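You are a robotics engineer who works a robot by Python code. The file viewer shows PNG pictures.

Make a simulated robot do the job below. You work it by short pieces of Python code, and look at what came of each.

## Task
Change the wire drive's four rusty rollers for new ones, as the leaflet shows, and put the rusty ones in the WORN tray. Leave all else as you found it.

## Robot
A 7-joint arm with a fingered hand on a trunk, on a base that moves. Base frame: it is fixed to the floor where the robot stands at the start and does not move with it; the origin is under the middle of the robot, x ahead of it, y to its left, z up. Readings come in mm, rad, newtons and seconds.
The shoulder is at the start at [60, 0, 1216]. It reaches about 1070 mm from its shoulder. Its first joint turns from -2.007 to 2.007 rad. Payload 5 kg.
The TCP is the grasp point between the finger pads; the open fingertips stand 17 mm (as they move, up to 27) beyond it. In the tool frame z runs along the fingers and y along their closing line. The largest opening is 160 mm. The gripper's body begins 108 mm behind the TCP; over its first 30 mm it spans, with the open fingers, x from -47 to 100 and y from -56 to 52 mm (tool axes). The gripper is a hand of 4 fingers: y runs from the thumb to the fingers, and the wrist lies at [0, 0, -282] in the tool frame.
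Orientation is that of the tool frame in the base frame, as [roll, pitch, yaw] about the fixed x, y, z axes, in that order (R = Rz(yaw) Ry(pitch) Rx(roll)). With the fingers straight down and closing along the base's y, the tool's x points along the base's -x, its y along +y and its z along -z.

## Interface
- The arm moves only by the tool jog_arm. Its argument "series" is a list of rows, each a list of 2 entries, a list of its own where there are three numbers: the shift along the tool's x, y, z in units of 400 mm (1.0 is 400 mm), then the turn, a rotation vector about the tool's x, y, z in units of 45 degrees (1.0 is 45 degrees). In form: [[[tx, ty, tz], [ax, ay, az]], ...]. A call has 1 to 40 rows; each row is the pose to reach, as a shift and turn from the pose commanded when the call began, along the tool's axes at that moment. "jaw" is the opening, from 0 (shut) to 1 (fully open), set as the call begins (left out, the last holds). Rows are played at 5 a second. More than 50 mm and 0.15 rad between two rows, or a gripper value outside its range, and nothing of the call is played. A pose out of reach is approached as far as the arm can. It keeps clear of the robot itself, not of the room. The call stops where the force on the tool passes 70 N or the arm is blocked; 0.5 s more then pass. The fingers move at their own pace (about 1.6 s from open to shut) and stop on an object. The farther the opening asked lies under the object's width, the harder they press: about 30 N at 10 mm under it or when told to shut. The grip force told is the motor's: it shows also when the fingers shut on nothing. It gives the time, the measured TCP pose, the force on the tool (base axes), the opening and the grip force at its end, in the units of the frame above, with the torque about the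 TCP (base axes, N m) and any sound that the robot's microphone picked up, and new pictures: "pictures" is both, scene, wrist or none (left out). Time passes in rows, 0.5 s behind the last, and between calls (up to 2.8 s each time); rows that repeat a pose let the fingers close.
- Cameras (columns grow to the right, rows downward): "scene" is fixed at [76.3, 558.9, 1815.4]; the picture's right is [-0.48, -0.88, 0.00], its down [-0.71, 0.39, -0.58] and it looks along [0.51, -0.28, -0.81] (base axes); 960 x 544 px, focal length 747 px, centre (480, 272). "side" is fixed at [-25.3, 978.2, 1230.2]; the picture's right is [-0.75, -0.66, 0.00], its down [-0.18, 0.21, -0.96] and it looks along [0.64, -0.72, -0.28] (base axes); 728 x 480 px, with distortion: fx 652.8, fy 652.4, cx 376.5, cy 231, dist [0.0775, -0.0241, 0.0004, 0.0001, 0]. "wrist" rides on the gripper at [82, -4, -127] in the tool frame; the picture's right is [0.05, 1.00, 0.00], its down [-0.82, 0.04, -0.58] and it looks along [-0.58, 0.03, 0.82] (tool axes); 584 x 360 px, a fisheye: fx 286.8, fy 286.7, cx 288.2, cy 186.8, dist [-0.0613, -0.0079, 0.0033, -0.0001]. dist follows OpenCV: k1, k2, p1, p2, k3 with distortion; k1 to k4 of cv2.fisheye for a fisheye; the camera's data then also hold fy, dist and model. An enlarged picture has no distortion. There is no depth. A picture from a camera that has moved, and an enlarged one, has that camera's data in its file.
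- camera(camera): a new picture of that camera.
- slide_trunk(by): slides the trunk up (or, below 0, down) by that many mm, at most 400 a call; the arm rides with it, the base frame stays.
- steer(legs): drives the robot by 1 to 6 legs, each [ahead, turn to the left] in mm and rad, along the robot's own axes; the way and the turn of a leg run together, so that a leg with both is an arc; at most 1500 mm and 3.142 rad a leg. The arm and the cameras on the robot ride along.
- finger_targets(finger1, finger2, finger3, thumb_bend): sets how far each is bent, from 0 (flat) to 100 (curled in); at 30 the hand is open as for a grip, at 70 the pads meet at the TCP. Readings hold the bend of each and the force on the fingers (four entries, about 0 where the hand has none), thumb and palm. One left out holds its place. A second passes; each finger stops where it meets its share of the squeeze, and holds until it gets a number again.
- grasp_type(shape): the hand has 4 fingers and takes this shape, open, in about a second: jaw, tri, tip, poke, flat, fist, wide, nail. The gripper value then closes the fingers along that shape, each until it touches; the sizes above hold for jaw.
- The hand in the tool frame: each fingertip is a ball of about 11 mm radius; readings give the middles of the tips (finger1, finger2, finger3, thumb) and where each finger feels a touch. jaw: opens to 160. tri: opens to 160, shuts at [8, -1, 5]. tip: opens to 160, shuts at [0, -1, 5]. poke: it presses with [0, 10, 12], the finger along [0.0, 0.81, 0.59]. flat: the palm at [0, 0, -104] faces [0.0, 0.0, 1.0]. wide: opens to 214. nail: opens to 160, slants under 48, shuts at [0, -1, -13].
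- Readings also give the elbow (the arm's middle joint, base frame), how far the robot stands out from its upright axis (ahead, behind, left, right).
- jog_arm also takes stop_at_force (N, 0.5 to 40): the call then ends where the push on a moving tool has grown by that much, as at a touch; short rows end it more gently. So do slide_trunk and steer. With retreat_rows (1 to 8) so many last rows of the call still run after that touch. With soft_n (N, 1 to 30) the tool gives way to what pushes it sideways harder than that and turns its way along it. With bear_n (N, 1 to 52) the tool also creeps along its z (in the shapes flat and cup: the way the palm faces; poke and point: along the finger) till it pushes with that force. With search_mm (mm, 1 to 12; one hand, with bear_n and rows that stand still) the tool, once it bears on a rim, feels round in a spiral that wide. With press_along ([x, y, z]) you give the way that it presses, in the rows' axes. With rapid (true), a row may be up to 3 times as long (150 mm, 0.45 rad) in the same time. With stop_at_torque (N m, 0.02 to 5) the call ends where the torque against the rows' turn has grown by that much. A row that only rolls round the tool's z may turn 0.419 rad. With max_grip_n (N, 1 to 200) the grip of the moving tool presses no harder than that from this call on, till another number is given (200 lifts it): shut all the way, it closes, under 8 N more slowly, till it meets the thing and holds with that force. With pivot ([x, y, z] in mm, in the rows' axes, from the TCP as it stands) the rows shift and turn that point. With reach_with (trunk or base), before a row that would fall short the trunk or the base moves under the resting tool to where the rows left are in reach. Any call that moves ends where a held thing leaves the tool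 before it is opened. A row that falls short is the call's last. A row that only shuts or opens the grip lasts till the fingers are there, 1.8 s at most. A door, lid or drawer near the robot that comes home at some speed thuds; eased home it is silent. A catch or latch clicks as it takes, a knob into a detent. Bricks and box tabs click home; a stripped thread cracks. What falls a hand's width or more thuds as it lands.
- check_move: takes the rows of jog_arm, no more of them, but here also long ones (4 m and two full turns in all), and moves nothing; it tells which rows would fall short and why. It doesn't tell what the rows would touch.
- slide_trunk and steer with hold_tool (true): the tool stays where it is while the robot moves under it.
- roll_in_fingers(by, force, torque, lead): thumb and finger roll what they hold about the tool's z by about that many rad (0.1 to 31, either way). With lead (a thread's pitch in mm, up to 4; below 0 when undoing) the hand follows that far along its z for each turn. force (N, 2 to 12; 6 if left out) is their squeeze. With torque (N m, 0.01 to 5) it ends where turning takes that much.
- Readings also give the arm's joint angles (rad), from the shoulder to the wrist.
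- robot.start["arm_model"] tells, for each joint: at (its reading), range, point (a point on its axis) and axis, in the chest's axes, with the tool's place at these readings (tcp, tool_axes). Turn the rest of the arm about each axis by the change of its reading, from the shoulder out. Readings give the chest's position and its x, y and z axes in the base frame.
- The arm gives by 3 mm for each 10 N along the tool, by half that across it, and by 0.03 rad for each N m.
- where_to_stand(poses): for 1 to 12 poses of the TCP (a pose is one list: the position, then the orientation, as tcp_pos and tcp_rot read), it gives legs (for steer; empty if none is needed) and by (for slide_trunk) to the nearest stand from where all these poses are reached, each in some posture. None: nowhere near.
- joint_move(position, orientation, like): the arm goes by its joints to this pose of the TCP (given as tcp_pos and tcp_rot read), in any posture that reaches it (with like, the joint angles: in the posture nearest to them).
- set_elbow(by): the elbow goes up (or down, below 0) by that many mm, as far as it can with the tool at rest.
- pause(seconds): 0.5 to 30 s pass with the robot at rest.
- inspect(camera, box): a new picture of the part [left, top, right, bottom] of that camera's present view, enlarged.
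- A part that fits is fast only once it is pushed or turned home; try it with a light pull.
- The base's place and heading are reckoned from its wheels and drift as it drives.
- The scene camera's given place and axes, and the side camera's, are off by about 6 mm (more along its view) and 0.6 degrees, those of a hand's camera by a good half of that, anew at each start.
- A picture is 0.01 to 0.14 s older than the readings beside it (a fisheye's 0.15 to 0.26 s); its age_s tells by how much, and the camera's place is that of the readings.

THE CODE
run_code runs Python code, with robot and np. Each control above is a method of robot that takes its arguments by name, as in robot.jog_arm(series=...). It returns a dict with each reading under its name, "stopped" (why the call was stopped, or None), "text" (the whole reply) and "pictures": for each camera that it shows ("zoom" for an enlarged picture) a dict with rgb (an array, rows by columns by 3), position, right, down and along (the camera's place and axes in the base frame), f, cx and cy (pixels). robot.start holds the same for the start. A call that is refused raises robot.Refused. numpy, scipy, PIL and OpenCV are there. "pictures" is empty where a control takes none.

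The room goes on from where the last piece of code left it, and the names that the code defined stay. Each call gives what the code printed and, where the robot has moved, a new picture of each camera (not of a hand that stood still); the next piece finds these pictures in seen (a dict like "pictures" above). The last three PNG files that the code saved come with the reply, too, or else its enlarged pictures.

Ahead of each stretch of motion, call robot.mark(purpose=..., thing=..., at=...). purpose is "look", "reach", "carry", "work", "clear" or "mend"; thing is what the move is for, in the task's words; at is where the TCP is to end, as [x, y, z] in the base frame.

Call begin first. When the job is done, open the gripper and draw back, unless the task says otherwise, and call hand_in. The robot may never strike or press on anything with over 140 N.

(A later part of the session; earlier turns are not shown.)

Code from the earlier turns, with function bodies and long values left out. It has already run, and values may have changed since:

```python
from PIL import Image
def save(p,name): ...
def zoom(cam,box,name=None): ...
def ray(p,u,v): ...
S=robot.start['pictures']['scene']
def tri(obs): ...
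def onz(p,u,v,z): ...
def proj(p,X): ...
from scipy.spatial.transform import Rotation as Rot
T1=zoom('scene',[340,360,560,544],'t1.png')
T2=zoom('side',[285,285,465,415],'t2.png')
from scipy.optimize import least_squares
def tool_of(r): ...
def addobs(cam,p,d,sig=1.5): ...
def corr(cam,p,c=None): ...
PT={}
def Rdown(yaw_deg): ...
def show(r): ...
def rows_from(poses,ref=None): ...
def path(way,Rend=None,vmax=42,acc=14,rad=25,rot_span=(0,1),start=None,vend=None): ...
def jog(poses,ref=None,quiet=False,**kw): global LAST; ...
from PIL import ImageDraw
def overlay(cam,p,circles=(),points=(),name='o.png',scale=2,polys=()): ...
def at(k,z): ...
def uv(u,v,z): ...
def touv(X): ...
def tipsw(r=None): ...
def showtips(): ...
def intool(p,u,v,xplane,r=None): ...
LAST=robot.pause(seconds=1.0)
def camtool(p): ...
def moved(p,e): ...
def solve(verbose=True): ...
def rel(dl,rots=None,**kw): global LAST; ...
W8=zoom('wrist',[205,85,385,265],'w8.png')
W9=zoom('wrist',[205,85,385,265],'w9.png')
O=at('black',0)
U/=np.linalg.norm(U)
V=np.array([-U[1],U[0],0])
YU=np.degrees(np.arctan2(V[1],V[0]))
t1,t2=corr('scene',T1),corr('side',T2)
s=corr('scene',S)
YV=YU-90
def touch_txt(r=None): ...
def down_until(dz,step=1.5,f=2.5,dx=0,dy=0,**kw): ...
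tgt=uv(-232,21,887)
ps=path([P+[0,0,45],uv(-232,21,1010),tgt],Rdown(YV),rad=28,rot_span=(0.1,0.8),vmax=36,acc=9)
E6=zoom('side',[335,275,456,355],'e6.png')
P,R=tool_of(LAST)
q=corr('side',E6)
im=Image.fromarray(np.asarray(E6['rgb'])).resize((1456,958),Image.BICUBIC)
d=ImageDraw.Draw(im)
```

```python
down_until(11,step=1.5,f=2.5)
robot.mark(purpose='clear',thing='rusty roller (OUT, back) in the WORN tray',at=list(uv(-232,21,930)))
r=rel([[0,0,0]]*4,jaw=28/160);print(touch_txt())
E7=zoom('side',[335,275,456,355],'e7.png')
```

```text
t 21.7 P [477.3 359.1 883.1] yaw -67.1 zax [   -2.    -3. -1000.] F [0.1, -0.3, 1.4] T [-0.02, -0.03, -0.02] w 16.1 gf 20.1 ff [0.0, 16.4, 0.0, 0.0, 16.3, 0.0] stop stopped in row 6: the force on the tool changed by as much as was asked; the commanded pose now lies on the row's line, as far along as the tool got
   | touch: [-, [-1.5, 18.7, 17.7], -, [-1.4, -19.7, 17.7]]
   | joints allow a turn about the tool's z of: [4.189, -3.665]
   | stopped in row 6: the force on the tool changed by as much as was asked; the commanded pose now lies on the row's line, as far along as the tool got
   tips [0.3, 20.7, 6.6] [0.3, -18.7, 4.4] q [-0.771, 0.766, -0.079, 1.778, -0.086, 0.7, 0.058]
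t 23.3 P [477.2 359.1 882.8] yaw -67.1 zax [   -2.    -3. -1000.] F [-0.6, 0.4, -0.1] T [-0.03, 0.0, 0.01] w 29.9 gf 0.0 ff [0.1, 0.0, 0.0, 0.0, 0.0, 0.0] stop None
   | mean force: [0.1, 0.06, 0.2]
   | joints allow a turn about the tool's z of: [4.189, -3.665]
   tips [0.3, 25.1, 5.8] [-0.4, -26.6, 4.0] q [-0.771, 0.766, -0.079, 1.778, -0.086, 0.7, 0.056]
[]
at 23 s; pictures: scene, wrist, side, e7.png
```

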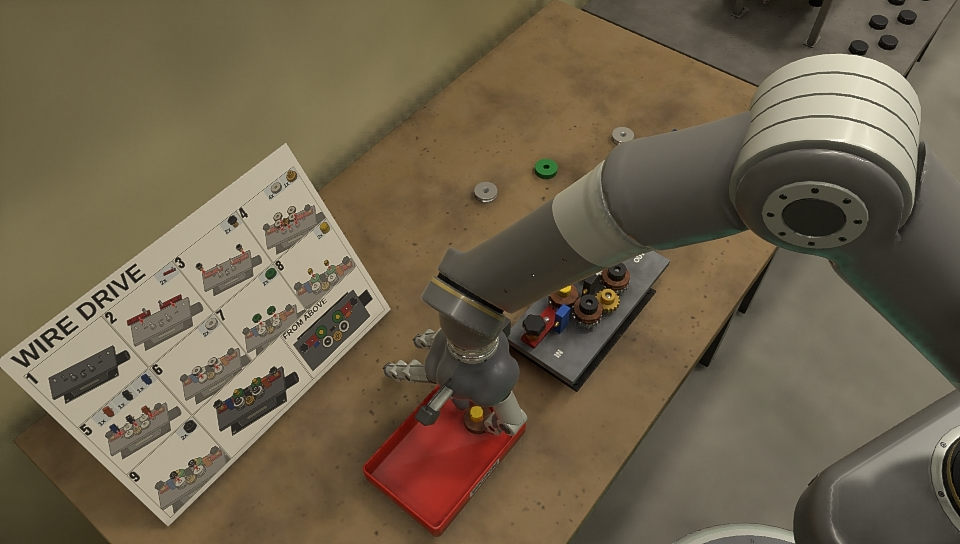

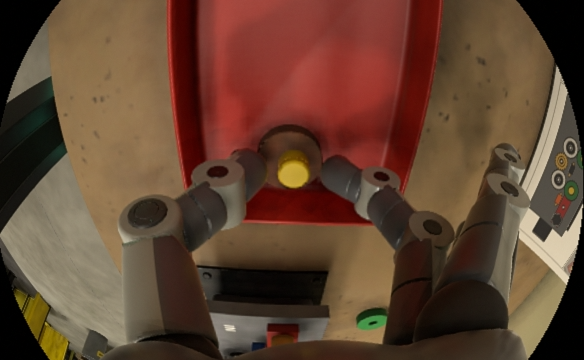

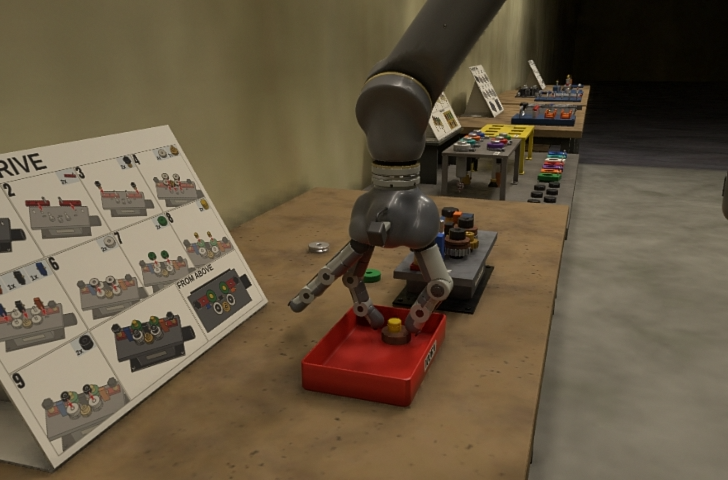

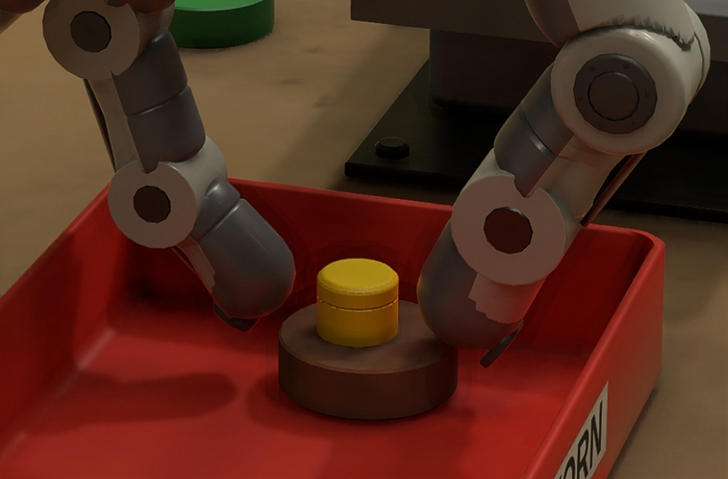

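```python
import re,ast,time
def cmd_pose(n=10):
    rng=np.random.default_rng(1);data=[]
    for i in range(n):
        t=rng.uniform(-150,150,3);t[2]=-abs(t[2])*1.3;rv=rng.uniform(-1,1,3)*np.array([0.4,0.4,1.0])
        txt=robot.check_move(series=[[list(map(float,t/400)),list(map(float,rv/(np.pi/4)))]])['text']
        m=re.search(r'base frame\): (\[\[.*?\]\])',txt)
        if m and 'every row is in reach' in txt: data.append((t,Rot.from_rotvec(rv).as_matrix(),np.array(ast.literal_eval(m.group(1)))))
    P,R=tool_of(LAST);T=np.array(LAST['fingertips'])
    def f(x):
        Rc=Rot.from_rotvec(x[3:6]).as_matrix()@R;tp=x[6:].reshape(4,3)
        return np.concatenate([((x[:3]+Rc@t)+(Rc@Q@tp.T).T-Y).ravel() for t,Q,Y in data])
    s=least_squares(f,np.r_[P,0,0,0,T.ravel()])
    return s.x[:3],Rot.from_rotvec(s.x[3:6]).as_matrix()@R,s.x[6:].reshape(4,3),np.sqrt(np.mean(s.fun**2)),len(data)
t0=time.time();c=cmd_pose();print(c[0],np.round(c[1][:,2]*1000,1),np.degrees(np.arctan2(-c[1][0,1],c[1][1,1])),c[2],c[3:],time.time()-t0)
print(tool_of(LAST)[0],LAST['fingertips'])
Z7=zoom('scene',[520,230,680,320],'z7.png')
```

```text
[477.1 356.9 883.2] [    0.9    -2.2 -1000. ] -66.98995462239657 [[ 30.2 124.8 -15. ]
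 [  0.1  24.8   5.8]
 [-29.9 123.9 -14.9]
 [  0.2 -27.2   3.9]] (np.float64(0.2373311514223038), 9) 2.38834810256958
[477.2 359.1 882.8] [[29.7, 124.7, -15.3], [0.3, 25.1, 5.8], [-30.0, 123.8, -14.9], [-0.4, -26.6, 4.0]]
at 23 s; pictures: scene, wrist, side, z7.png
```

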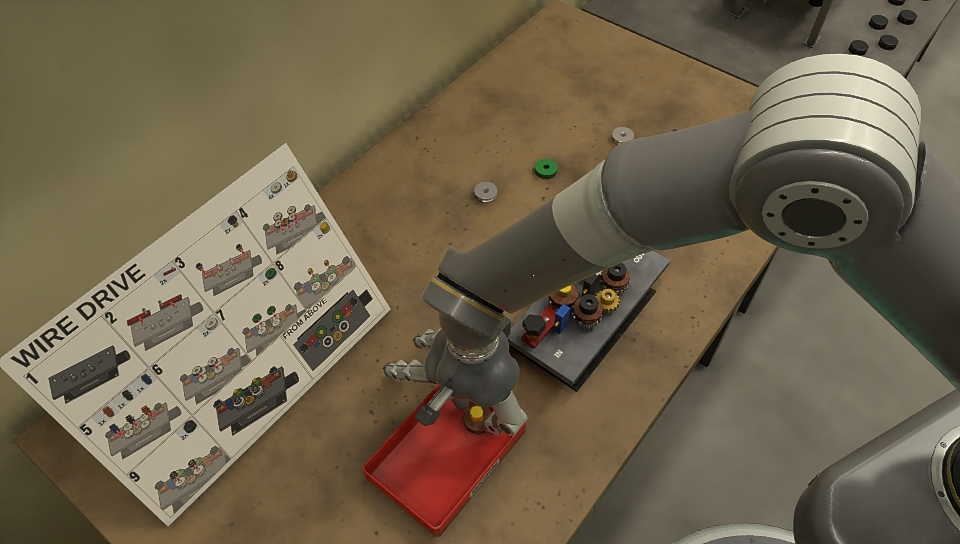

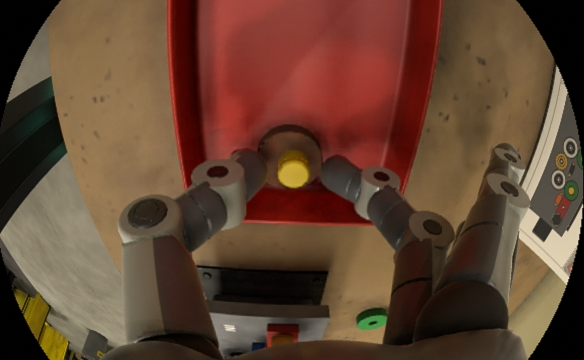

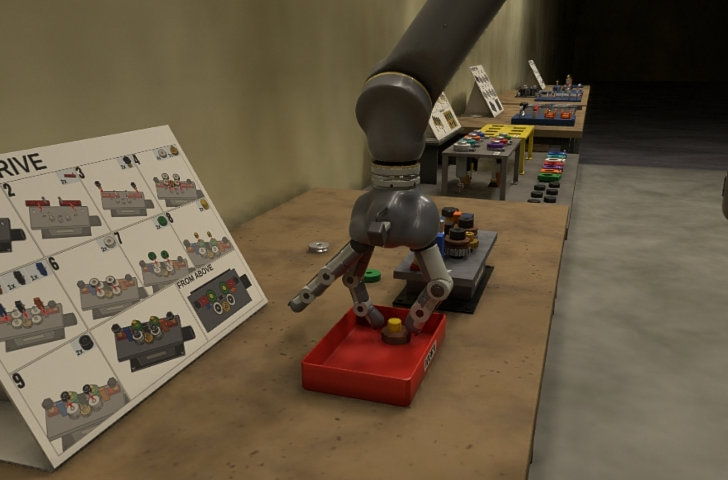

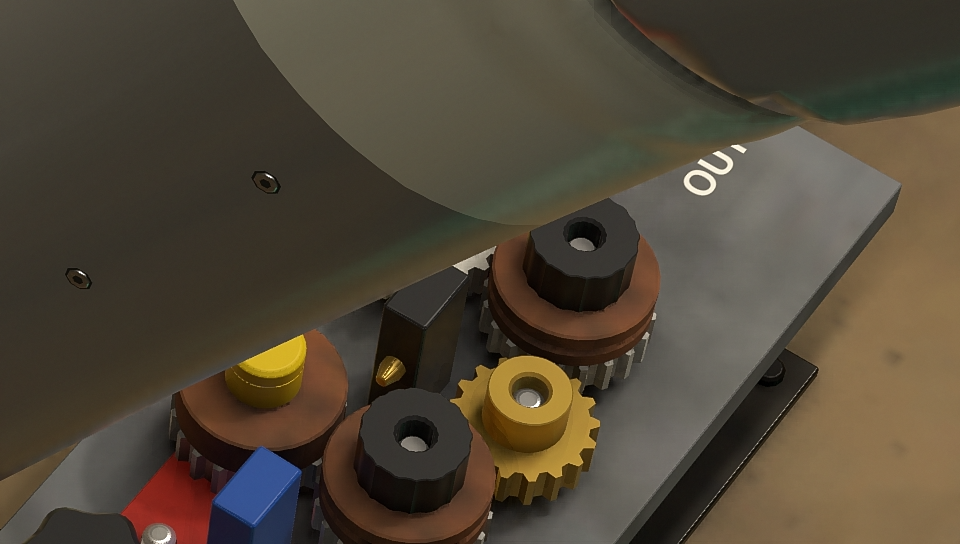

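```python
from scipy import ndimage as ndi
from scipy.optimize import minimize
def projn(q,X):
    d=np.asarray(X,float)-q['position'];z=d@q['along']
    return np.stack([q['cx']+q['f']*(d@q['right'])/z,q['cy']+q['f']*(d@q['down'])/z],-1)
def circ(c,r,n=90,a0=0,a1=360):
    t=np.radians(np.linspace(a0,a1,n,endpoint=False));N=np.stack([np.cos(t),np.sin(t),0*t],1);return np.array(c)+r*N,N
def rect(c,hu,hv,n=14):
    X=[];N=[]
    for s in(-1,1):
        for t in np.linspace(-.8,.8,n): X+=[c+U*hu*s+V*hv*t,c+V*hv*s+U*hu*t];N+=[U*s,V*s]
    return np.array(X),np.array(N)
def edgefit(cam,p,shapes,name=None,rng=4,dof=2,scale=2):
    q=corr(cam,p);im=np.log(np.asarray(p['rgb']).astype(float)+12)
    X=np.concatenate([s[0] for s in shapes]);N=np.concatenate([s[1] for s in shapes])
    n2=projn(q,X+0.2*np.cross(N,[0,0,1.]))-projn(q,X);n2=np.stack([n2[:,1],-n2[:,0]],1);n2/=np.linalg.norm(n2,axis=1)[:,None]
    def mk(sig):
        gx=[ndi.gaussian_filter(im[...,c],sig,order=(0,1)) for c in range(3)];gy=[ndi.gaussian_filter(im[...,c],sig,order=(1,0)) for c in range(3)]
        def sc(d):
            u=projn(q,X+d);co=[u[:,1],u[:,0]]
            g=sum((ndi.map_coordinates(gx[c],co,order=1)*n2[:,0]+ndi.map_coordinates(gy[c],co,order=1)*n2[:,1])**2 for c in range(3))
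            return np.mean(np.tanh(np.sqrt(g)*sig/0.15))
        return sc
    sc=mk(2.0);g=np.arange(-rng,rng+.01,0.5)
    best=max(((sc(np.array([a,b,0])),a,b) for a in g for b in g));x=np.array([best[1],best[2],0.])
    for sig in(2.0,1.2):
        sc=mk(sig);pad=lambda y:np.r_[y,np.zeros(3-dof)]
        s=minimize(lambda y:-sc(pad(y)),x[:dof],method='Nelder-Mead',options=dict(initial_simplex=np.vstack([x[:dof],x[:dof]+0.4*np.eye(dof)]),xatol=.02,fatol=1e-5));x=pad(s.x)
    if name:
        I=Image.fromarray(np.asarray(p['rgb'])).resize((p['rgb'].shape[1]*scale,p['rgb'].shape[0]*scale),Image.BICUBIC);d=ImageDraw.Draw(I)
        for u,v in (projn(q,X+x)+.5)*scale-.5: d.ellipse([u-.8,v-.8,u+.8,v+.8],fill=(0,255,255))
        I.save(name)
    return x,-s.fun
def intoolpt(p,X):
    P,R=camtool(p);return R.T@(np.array(X)-P)
def guides(): return [rect(PT[k],10,6) for k in('blue','black','orange')]
ZR=941.0
# reference: how the held roller and cap sat in the hand
for nm,p in(('W8',W8),('W9',W9)):
    d,s=edgefit('wrist',p,[circ(PT['nutOUT'],13),circ(PT['nutOUT'],4.8),circ(PT['capOUT']-[0,0,1],9),circ(at('nutOUT',ZR),20)]+guides()[1:],dof=3,name='ref.png')
    print(nm,d,s,'roller top in tool',intoolpt(p,at('capOUT',ZR)+d))
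def goto(way,Rend,jaw=None,extra=0,**kw):
    c=cmd_pose();ref=(c[0],c[1])
    jk={k:kw.pop(k) for k in list(kw) if k in('max_grip_n','stop_at_force','quiet')}
    ps=path(way,Rend,start=ref,**kw);ps+=[ps[-1]]*extra
    txt=robot.check_move(series=rows_from(ps,ref))['text']
    assert 'every row is in reach' in txt,txt
    if jaw is not None: jk['jaw']=jaw
    print('rows',len(ps));return jog(ps,ref,**jk)
CAP1=uv(-232,21,876)
Rg=Rdown(YU);tgt=at('capIN',982)+Rg@np.array([-0.5,0.7,0])
robot.mark(purpose='reach',thing='rusty roller (IN, back) with its yellow cap',at=list(at('capIN',957)))
goto([uv(-232,21,1000),uv(-50,20,1003),tgt],Rg,rad=30,rot_span=(0.3,0.9),acc=10)
W13=zoom('wrist',[190,50,410,270])
d,s=edgefit('wrist',W13,[circ(PT['nutIN'],13),circ(PT['nutIN'],4.8),circ(PT['capIN']-[0,0,1],9),circ(at('nutIN',ZR),20),circ(at('capIN',ZR),20),circ(PT['brass'],10)]+guides()[:2],dof=3,name='w13.png')
print(d,s,'roller top in tool',intoolpt(W13,at('capIN',ZR)+d))
```

```text
W8 [ 1.5 -0.3 -0.2] 0.6320366556949087 roller top in tool [-0.2 -1.4 14. ]
W9 [ 1.3 -0.5 -0.1] 0.5924306601866118 roller top in tool [-0.4 -0.2 16.4]
rows 22
t 28.1 P [553.  176.3 982.4] yaw 23.1 zax [   -3.     4. -1000.] F [0.0, 0.3, 0.0] T [-0.01, 0.0, -0.03] w 29.9 gf 0.0 ff [0.0, 0.0, 0.0, 0.0, 0.0, 0.0] stop None
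   | joints allow a turn about the tool's z of: [6.283, -1.571]
   tips [0.3, 25.1, 5.8] [-0.4, -26.6, 4.0] q [-0.152, 0.543, 0.234, 1.874, -0.4, 0.866, -1.719]
[ 0.8 -1.  -2.9] 0.7512863514809185 roller top in tool [ 0.5 -1.8 43.6]
at 28 s; pictures: scene, wrist, side, ref.png, w13.png
```

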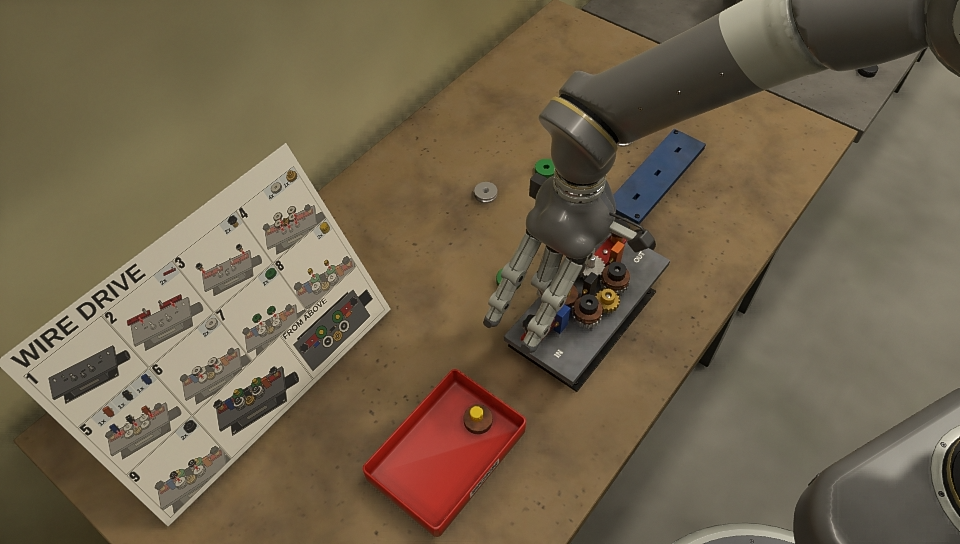

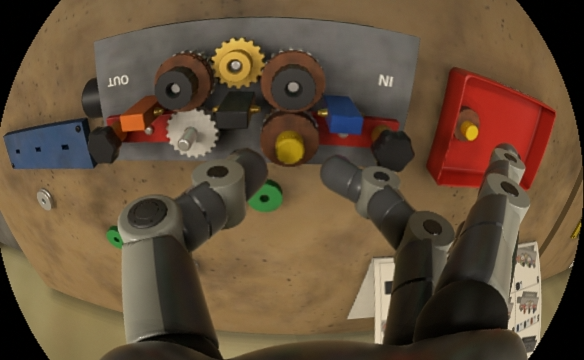

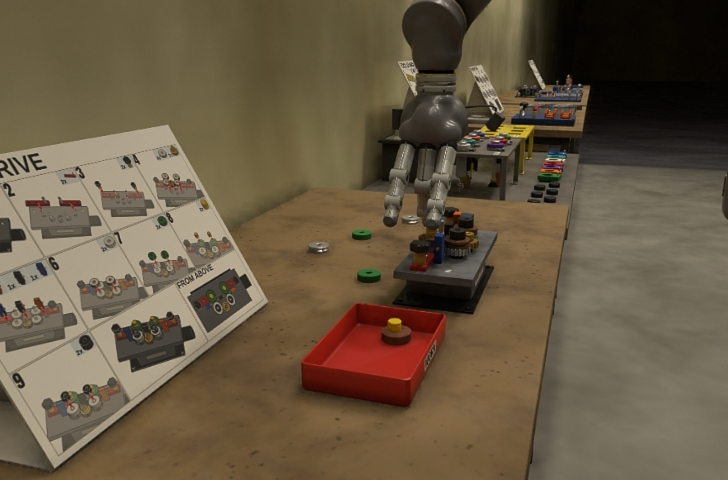

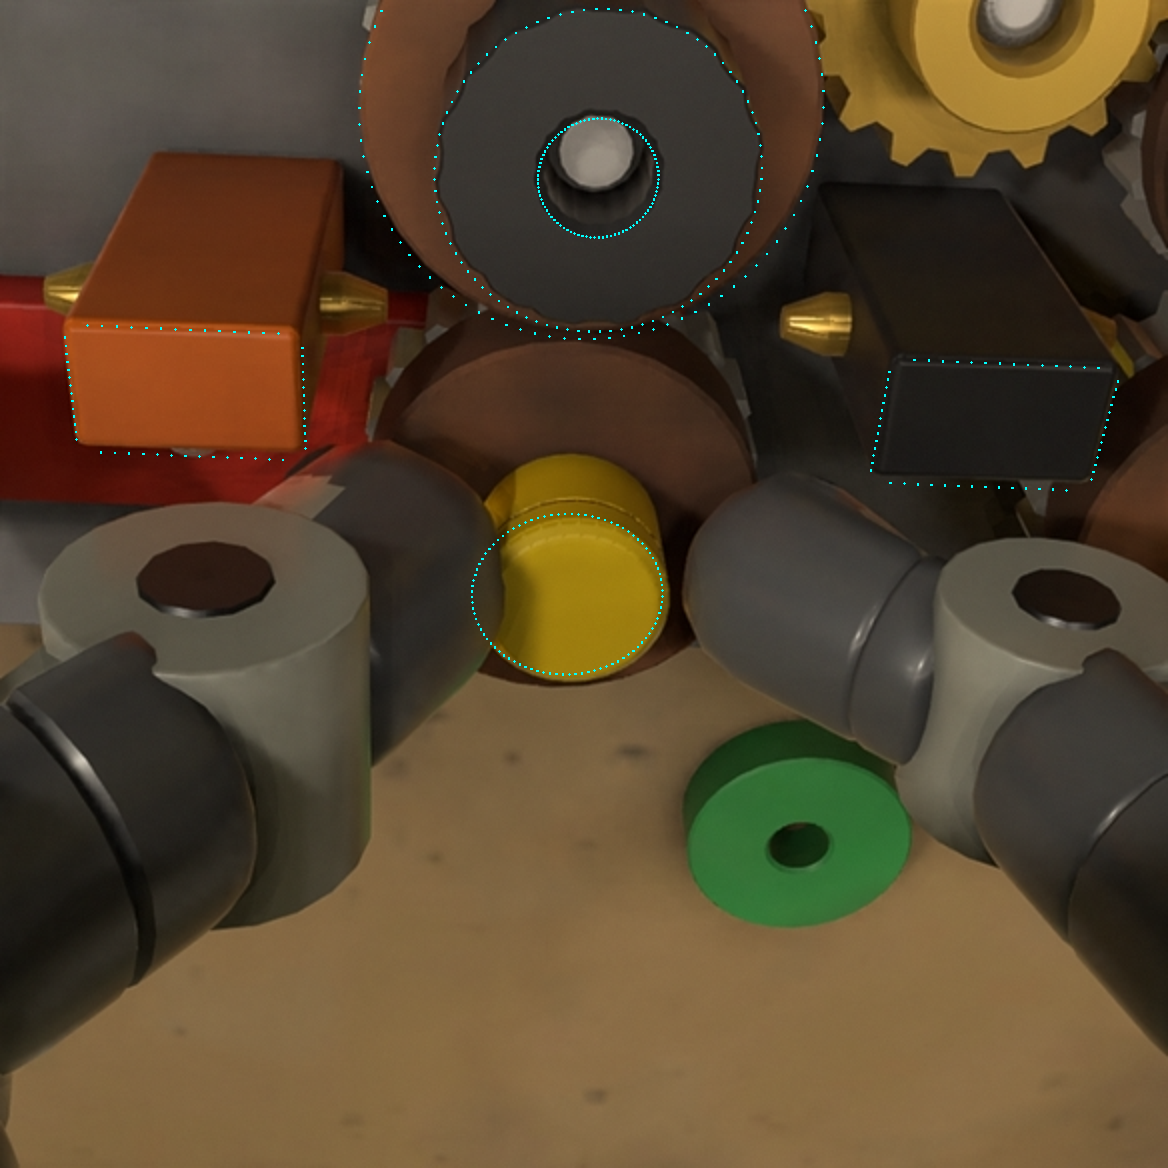

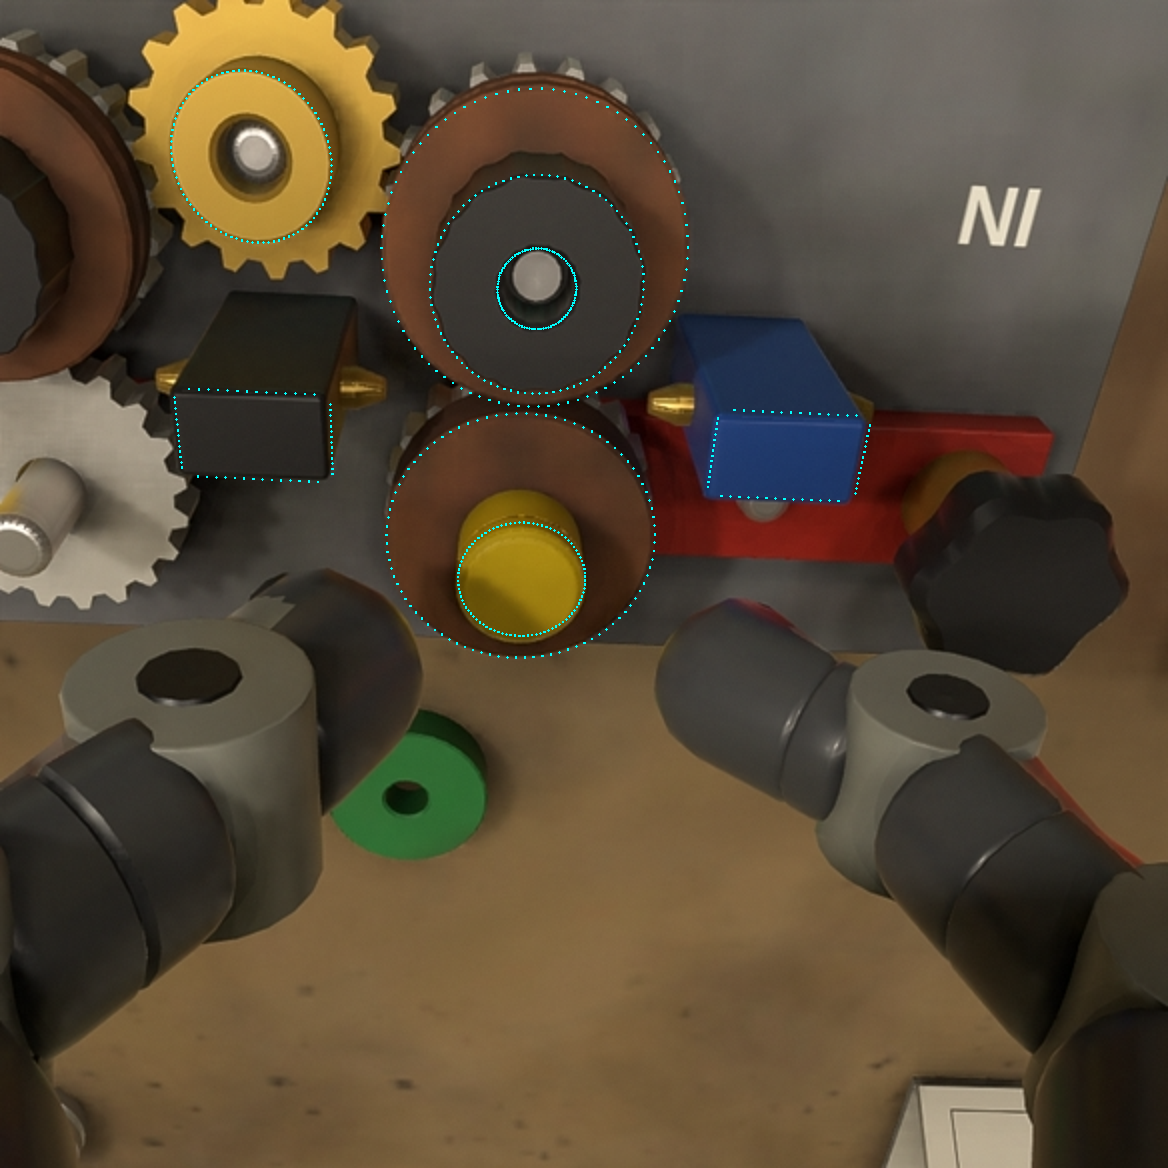

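```python
def descend(dist,dx=0,dy=0,over=4,f=2.5,**kw):
    zs=[];z=0
    while z<dist+over-1e-6:
        z+=float(np.clip((dist-2-z)*0.5,1.5,5));zs.append(z)
    return rel([[dx*min(1,(i+1)/2),dy*min(1,(i+1)/2),z] for i,z in enumerate(zs)],stop_at_force=f,**kw)
descend(26,dx=-0.3,dy=-0.5)
robot.mark(purpose='work',thing='rusty roller (IN, back) with its yellow cap',at=list(at('capIN',975)))
r=rel([[0,0,-0.3]]*5,jaw=0,max_grip_n=20)
if 14<r['width']<21:
    r=rel([[0,0,-z] for z in (1,2,3,4.5,6,8,11,14,18)],stop_at_force=20)
W14=zoom('wrist',[205,85,385,265],'w14.png')
```

```text
t 30.7 P [551.2 178.8 957. ] yaw 23.1 zax [   -1.     5. -1000.] F [-0.2, 0.6, 4.0] T [-0.01, -0.05, 0.01] w 27.2 gf 6.6 ff [0.0, 2.9, 0.0, 0.0, 3.3, 0.1] stop stopped in row 11: the force on the tool changed by as much as was asked; the commanded pose now lies on the row's line, as far along as the tool got
   | touch: [-, [-1.0, 17.7, 15.2], -, [0.0, -22.5, 14.9]]
   | joints allow a turn about the tool's z of: [6.283, -1.745]
   | stopped in row 11: the force on the tool changed by as much as was asked; the commanded pose now lies on the row's line, as far along as the tool got
   tips [0.2, 20.6, 4.7] [-0.1, -24.3, 2.8] q [-0.162, 0.59, 0.225, 1.881, -0.401, 0.803, -1.684]
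t 32.2 P [551.3 178.6 957.3] yaw 23.2 zax [   -1.    10. -1000.] F [-2.0, 1.8, 2.0] T [0.19, 0.1, -0.01] w 23.9 gf 18.8 ff [0.1, 13.5, 0.0, 0.0, 11.7, 0.0] stop None
   | mean force: [-0.78, 1.31, 2.85]
   | touch: [-, [-0.2, 17.6, 15.8], -, [0.0, -12.3, 4.2]]
   | joints allow a turn about the tool's z of: [6.283, -1.745]
   tips [0.4, 20.1, 5.0] [0.5, -21.7, 2.1] q [-0.155, 0.59, 0.23, 1.881, -0.396, 0.805, -1.691]
at 32 s; pictures: scene, wrist, side, w14.png
```

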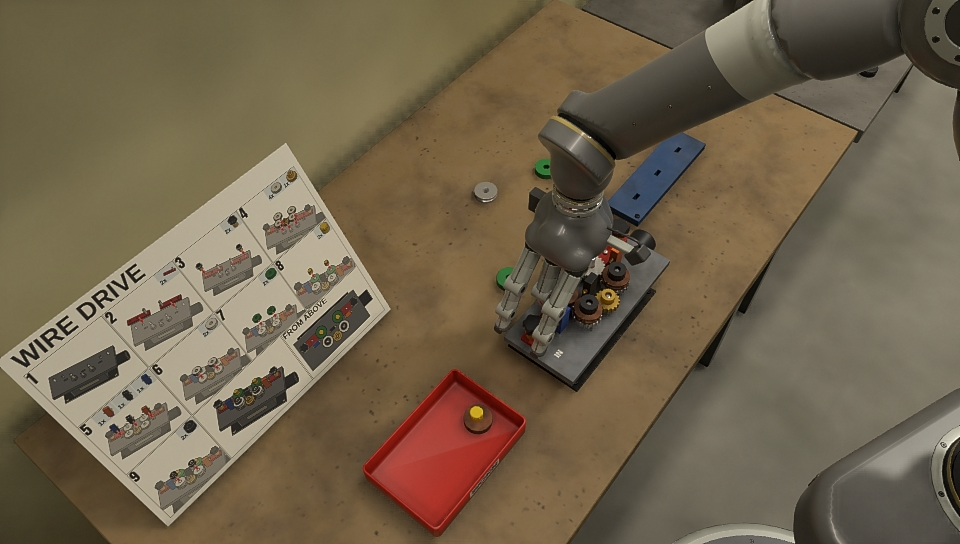

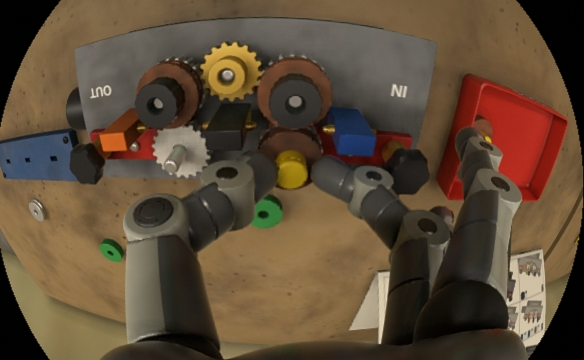

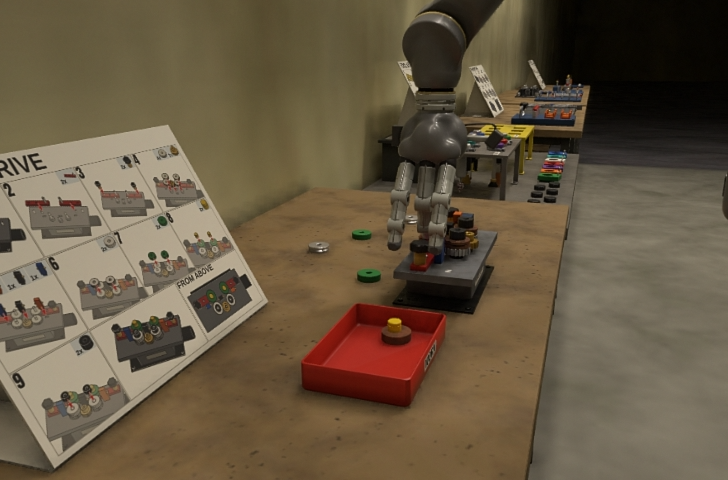

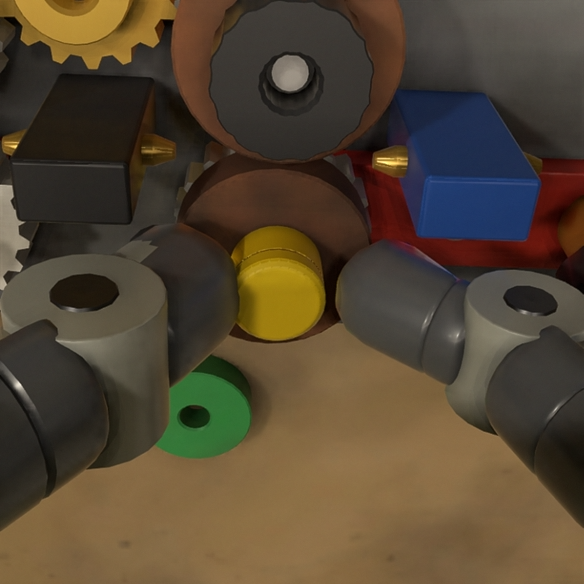

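```python
r=rel([[0,0,-z] for z in (0,1,2,3,4.5,6,8,11,14,16)],stop_at_force=20)
W14=zoom('wrist',[205,85,385,265],'w14.png')
E8=zoom('side',[385,196,506,276],'e8.png')
```

```text
t 34.6 P [552.6 178.6 973. ] yaw 23.1 zax [   -0.     8. -1000.] F [-0.7, 2.0, 0.7] T [0.07, 0.01, 0.03] w 13.7 gf 20.4 ff [0.0, 15.8, 0.0, 0.1, 10.0, 0.1] stop None
   | touch: [-, [1.0, 9.5, 12.4], -, [0.6, -3.7, 6.8]]
   | joints allow a turn about the tool's z of: [6.283, -1.745]
   | heard: pop
   tips [0.0, 13.1, 4.5] [0.3, -13.1, 1.5] q [-0.152, 0.56, 0.236, 1.88, -0.4, 0.838, -1.707]
at 35 s; pictures: scene, wrist, side, w14.png, e8.png
```

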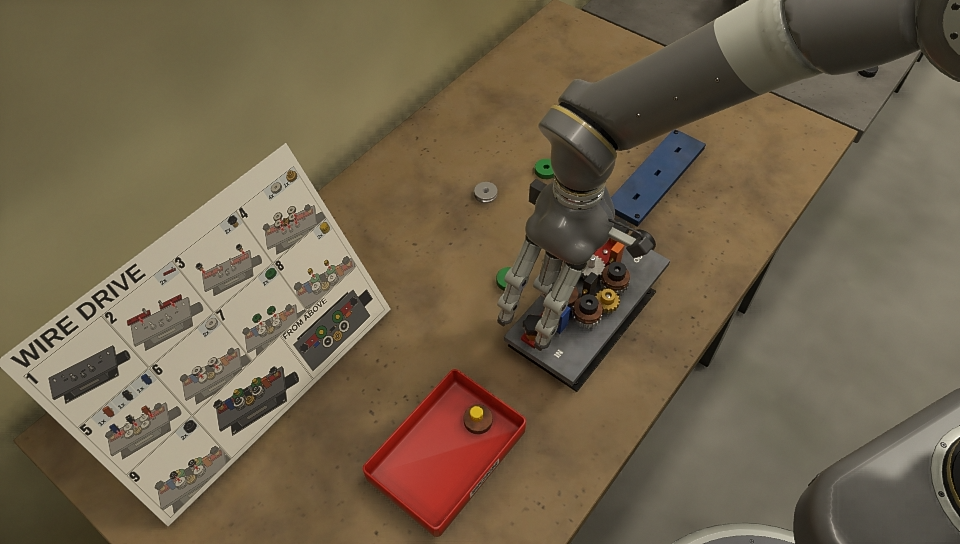

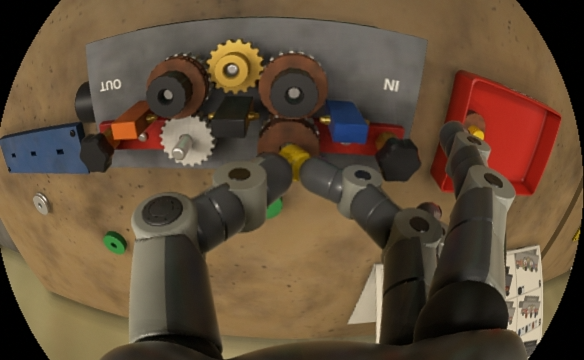

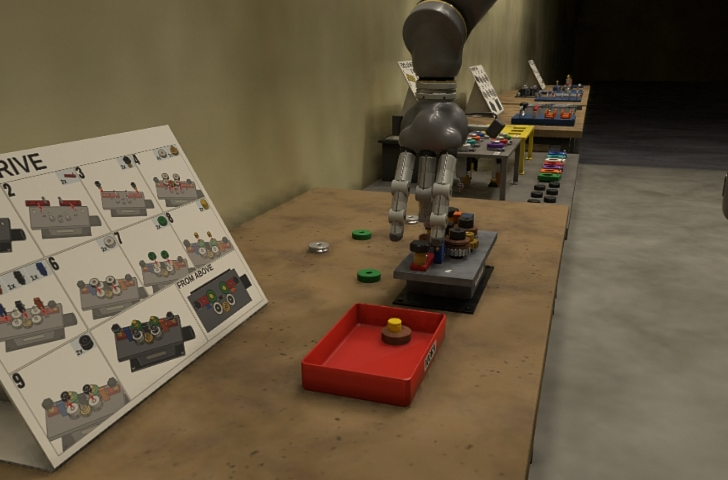

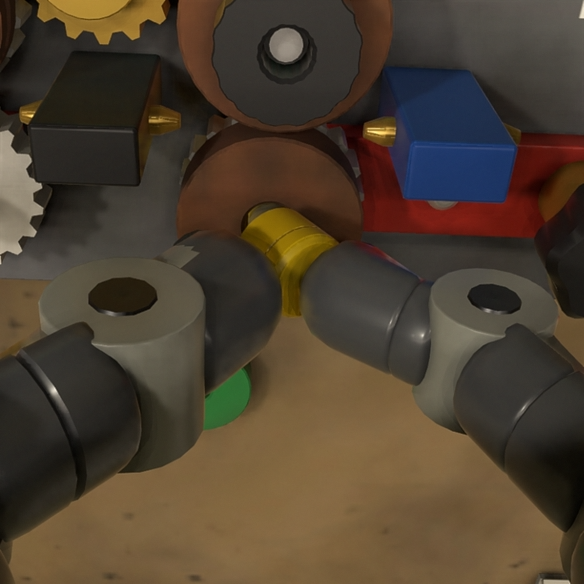

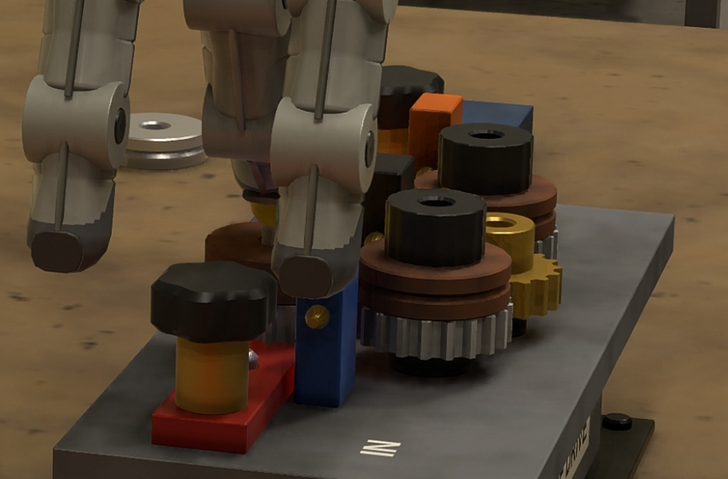

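```python
print(LAST['text'])
W15=zoom('wrist',[255,125,335,205],'w15.png')
E9=zoom('side',[408,215,448,255],'e9.png')
E10=zoom('scene',[520,255,620,325],'e10.png')
```

```text
time_s: 34.6
tcp_pos: [552.6, 178.6, 973.0]
tcp_rot: [3.134, 0.003, -2.738]
contact_force: [-0.7, 2.0, 0.7]
ft_torque: [0.07, 0.01, 0.03]
width: 13.7
gripper_force: 20.4
shape: tip
bend: [27.0, 70.0, 27.0, 68.0]
finger forces: [0.0, 15.8, 0.0, 0.1, 10.0, 0.1]
fingertips: [[30.2, 93.5, 5.0], [0.0, 13.1, 4.5], [-30.2, 95.5, 3.6], [0.3, -13.1, 1.5]]
touch: [-, [1.0, 9.5, 12.4], -, [0.6, -3.7, 6.8]]
joint angles: [-0.152, 0.56, 0.236, 1.88, -0.4, 0.838, -1.707]
elbow: [296.6, 44.4, 1523.3]
joints allow a turn about the tool's z of: [6.283, -1.745]
trunk travel left (down, up): [-825.0, 165.0]
robot x, y, heading: [0.1, -1.6, -0.001]
stands out: [615.0, 302.0, 345.0, 345.0]
chest position: [0.5, 0.7, 1217.0]
chest axes: [[1.0, 0.0001, 0.0001], [-0.0001, 1.0, -0.0003], [-0.0001, 0.0003, 1.0]]
heard: pop
at 35 s; pictures: w15.png, e9.png, e10.png
```

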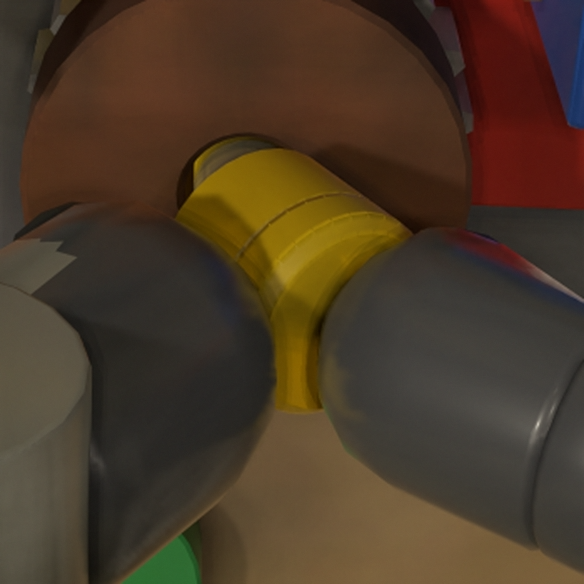

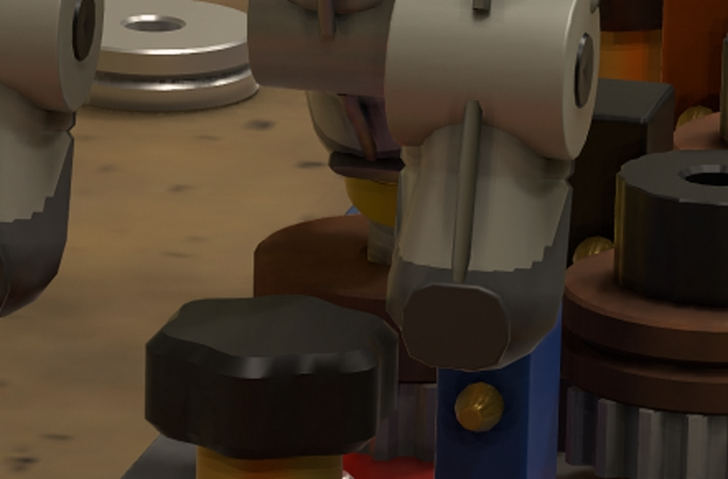

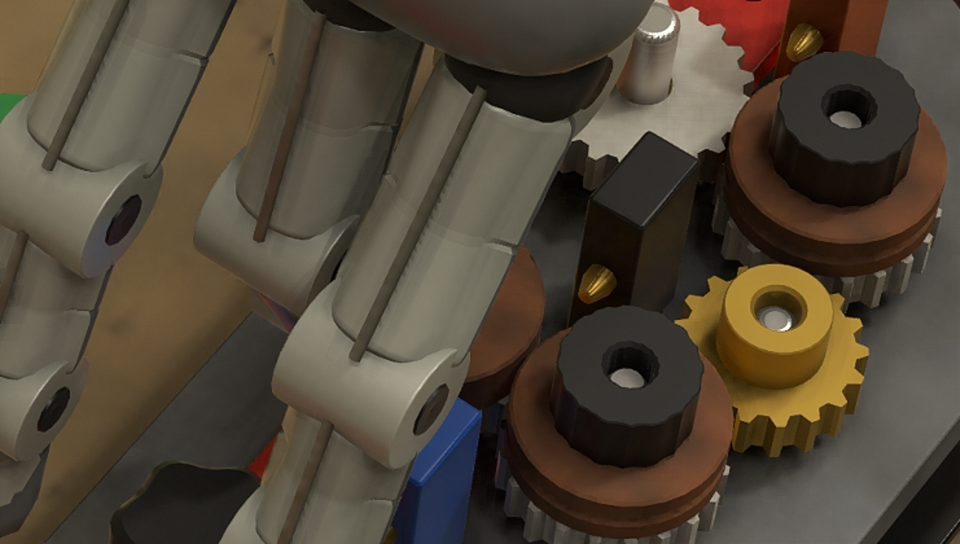

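```python
def toolcam(p):
    P,R=camtool(p);q=corr('wrist',p);t=dict(q);t['position']=R.T@(q['position']-P)
    for k in('right','down','along'): t[k]=R.T@q[k]
    return t
def circ3(c,ax,r,n=180):
    ax=ax/np.linalg.norm(ax);a=np.cross(ax,[1,0,0.]);a/=np.linalg.norm(a);b=np.cross(ax,a);t=np.linspace(0,2*np.pi,n)
    return c+r*(np.outer(np.cos(t),a)+np.outer(np.sin(t),b))
def fitcap(p,groove,bottom,x0):
    q=toolcam(p)
    def ax(x): return Rot.from_rotvec([x[3],x[4],0]).as_matrix()@np.array([0,0,-1.])
    def f(x):
        r=[]
        for pts_,h in((groove,2.0),(bottom,-6.5)):
            c=projn(q,circ3(x[:3]+ax(x)*h,ax(x),9,720));r+=[np.min(np.linalg.norm(c-np.array(u),axis=1)) for u in pts_]
        return np.r_[r,x[0]/0.5,x[4]/0.05]
    s=least_squares(f,x0,diff_step=1e-2,x_scale=[1,1,1,.1,.1]);return s.x[:3],np.degrees(s.x[3:]),s.cost
print(fitcap(W15,[(240,256),(270,222),(300,204),(330,194),(360,196)],[(178,213),(205,178),(240,157),(275,149)],[0.1,0.1,17,0.8,0.01]))
robot.mark(purpose='mend',thing='yellow cap, tilted in the fingers',at=list(at('capIN',981)))
r=rel([[0,-0.3*min(i+1,3),-z] for i,z in enumerate((1,2,3.5,5,6.5,8))],stop_at_force=10)
W16=zoom('wrist',[255,125,335,205],'w16.png')
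```

```text
(array([ 0.5,  1.1, 16.2]), array([35.1,  1.8]), np.float64(3.4880169859278696))
t 36.3 P [554.2 177.1 979.6] yaw 23.0 zax [   -1.     6. -1000.] F [0.2, -0.6, 0.4] T [0.02, 0.0, 0.0] w 12.7 gf 20.0 ff [0.0, 15.9, 0.0, 0.1, 12.6, 0.0] stop None
   | touch: [-, [0.6, 8.6, 14.3], -, [-0.6, -4.4, 7.2]]
   | joints allow a turn about the tool's z of: [6.283, -1.571]
   tips [0.8, 13.1, 5.7] [0.3, -12.1, 0.4] q [-0.148, 0.548, 0.237, 1.876, -0.403, 0.859, -1.714]
at 36 s; pictures: scene, wrist, side, w16.png
```

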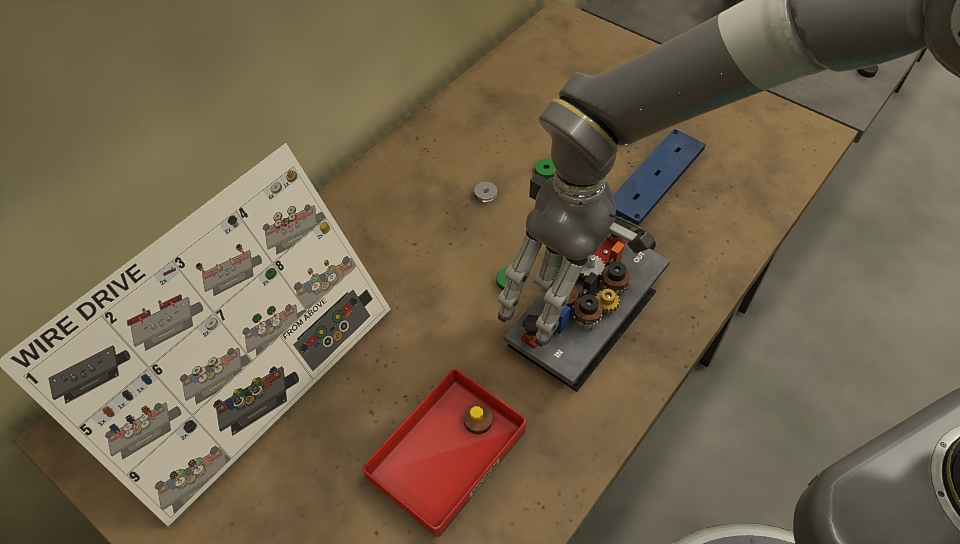

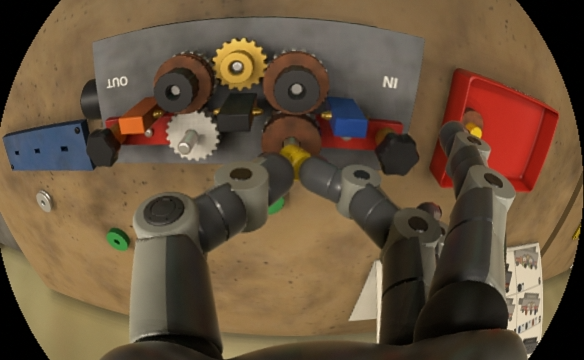

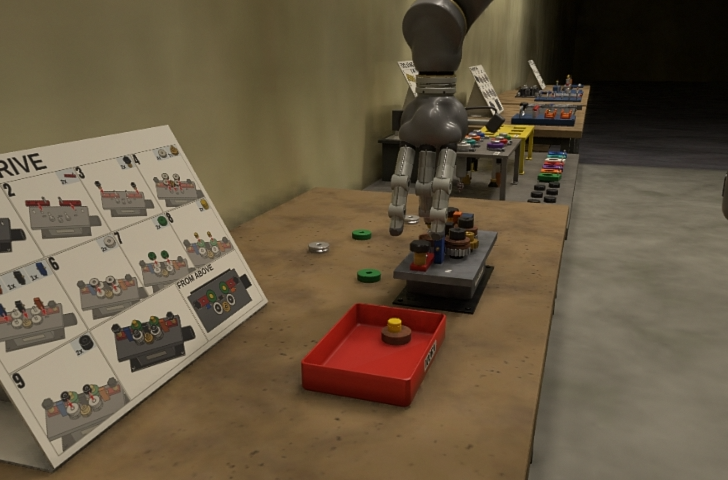

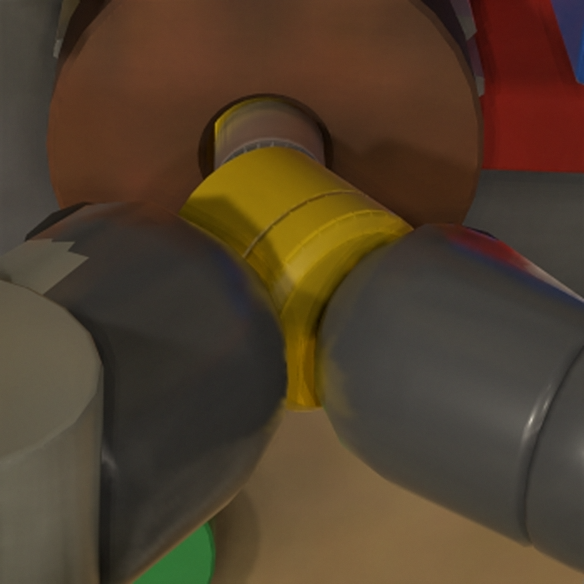

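```python
Rt=Rdown(YU)@Rot.from_euler('x',-12,degrees=True).as_matrix()
robot.mark(purpose='carry',thing='yellow cap (IN), to wait on the table',at=list(uv(-85,150,874)))
goto([uv(-36,22,997),uv(-85,150,995),uv(-85,150,880)],Rt,rad=35,rot_span=(0.3,0.9),vmax=30,acc=8)
dn=Rt.T@np.array([0,0,-1.])
r=rel([dn*z for z in np.arange(1.5,12.1,1.5)],stop_at_force=1.5)
W17=zoom('wrist',[240,110,350,220],'w17.png')
E11=zoom('side',[330,260,410,313],'e11.png')
```

```text
rows 13
t 39.2 P [651.5 272.7 880.2] yaw 23.2 zax [ -84.  193. -978.] F [0.9, 0.1, -0.2] T [0.02, 0.0, -0.03] w 11.5 gf 19.7 ff [0.0, 15.9, 0.1, 0.1, 13.3, 0.1] stop None
   | touch: [-, [1.6, 8.2, 14.4], -, [-0.1, -5.3, 6.5]]
   | joints allow a turn about the tool's z of: [5.934, -1.396]
   tips [0.4, 12.0, 5.3] [0.9, -13.0, 0.9] q [-0.129, 1.005, 0.335, 1.365, -0.347, 0.955, -1.848]
t 40.9 P [652.3 274.1 874.2] yaw 23.2 zax [ -84.  193. -978.] F [-0.1, 0.4, 1.6] T [0.0, 0.01, -0.01] w 11.5 gf 20.0 ff [0.0, 16.0, 0.1, 0.0, 13.6, 0.1] stop stopped in row 6: the force on the tool changed by as much as was asked; the commanded pose now lies on the row's line, as far along as the tool got
   | touch: [-, [0.8, 9.5, 15.0], -, [-0.4, -5.1, 7.0]]
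   | joints allow a turn about the tool's z of: [5.934, -1.396]
   | stopped in row 6: the force on the tool changed by as much as was asked; the commanded pose now lies on the row's line, as far along as the tool got
   tips [0.4, 12.0, 5.3] [0.9, -13.0, 0.9] q [-0.131, 1.016, 0.333, 1.36, -0.347, 0.949, -1.847]
at 41 s; pictures: scene, wrist, side, w17.png, e11.png
```

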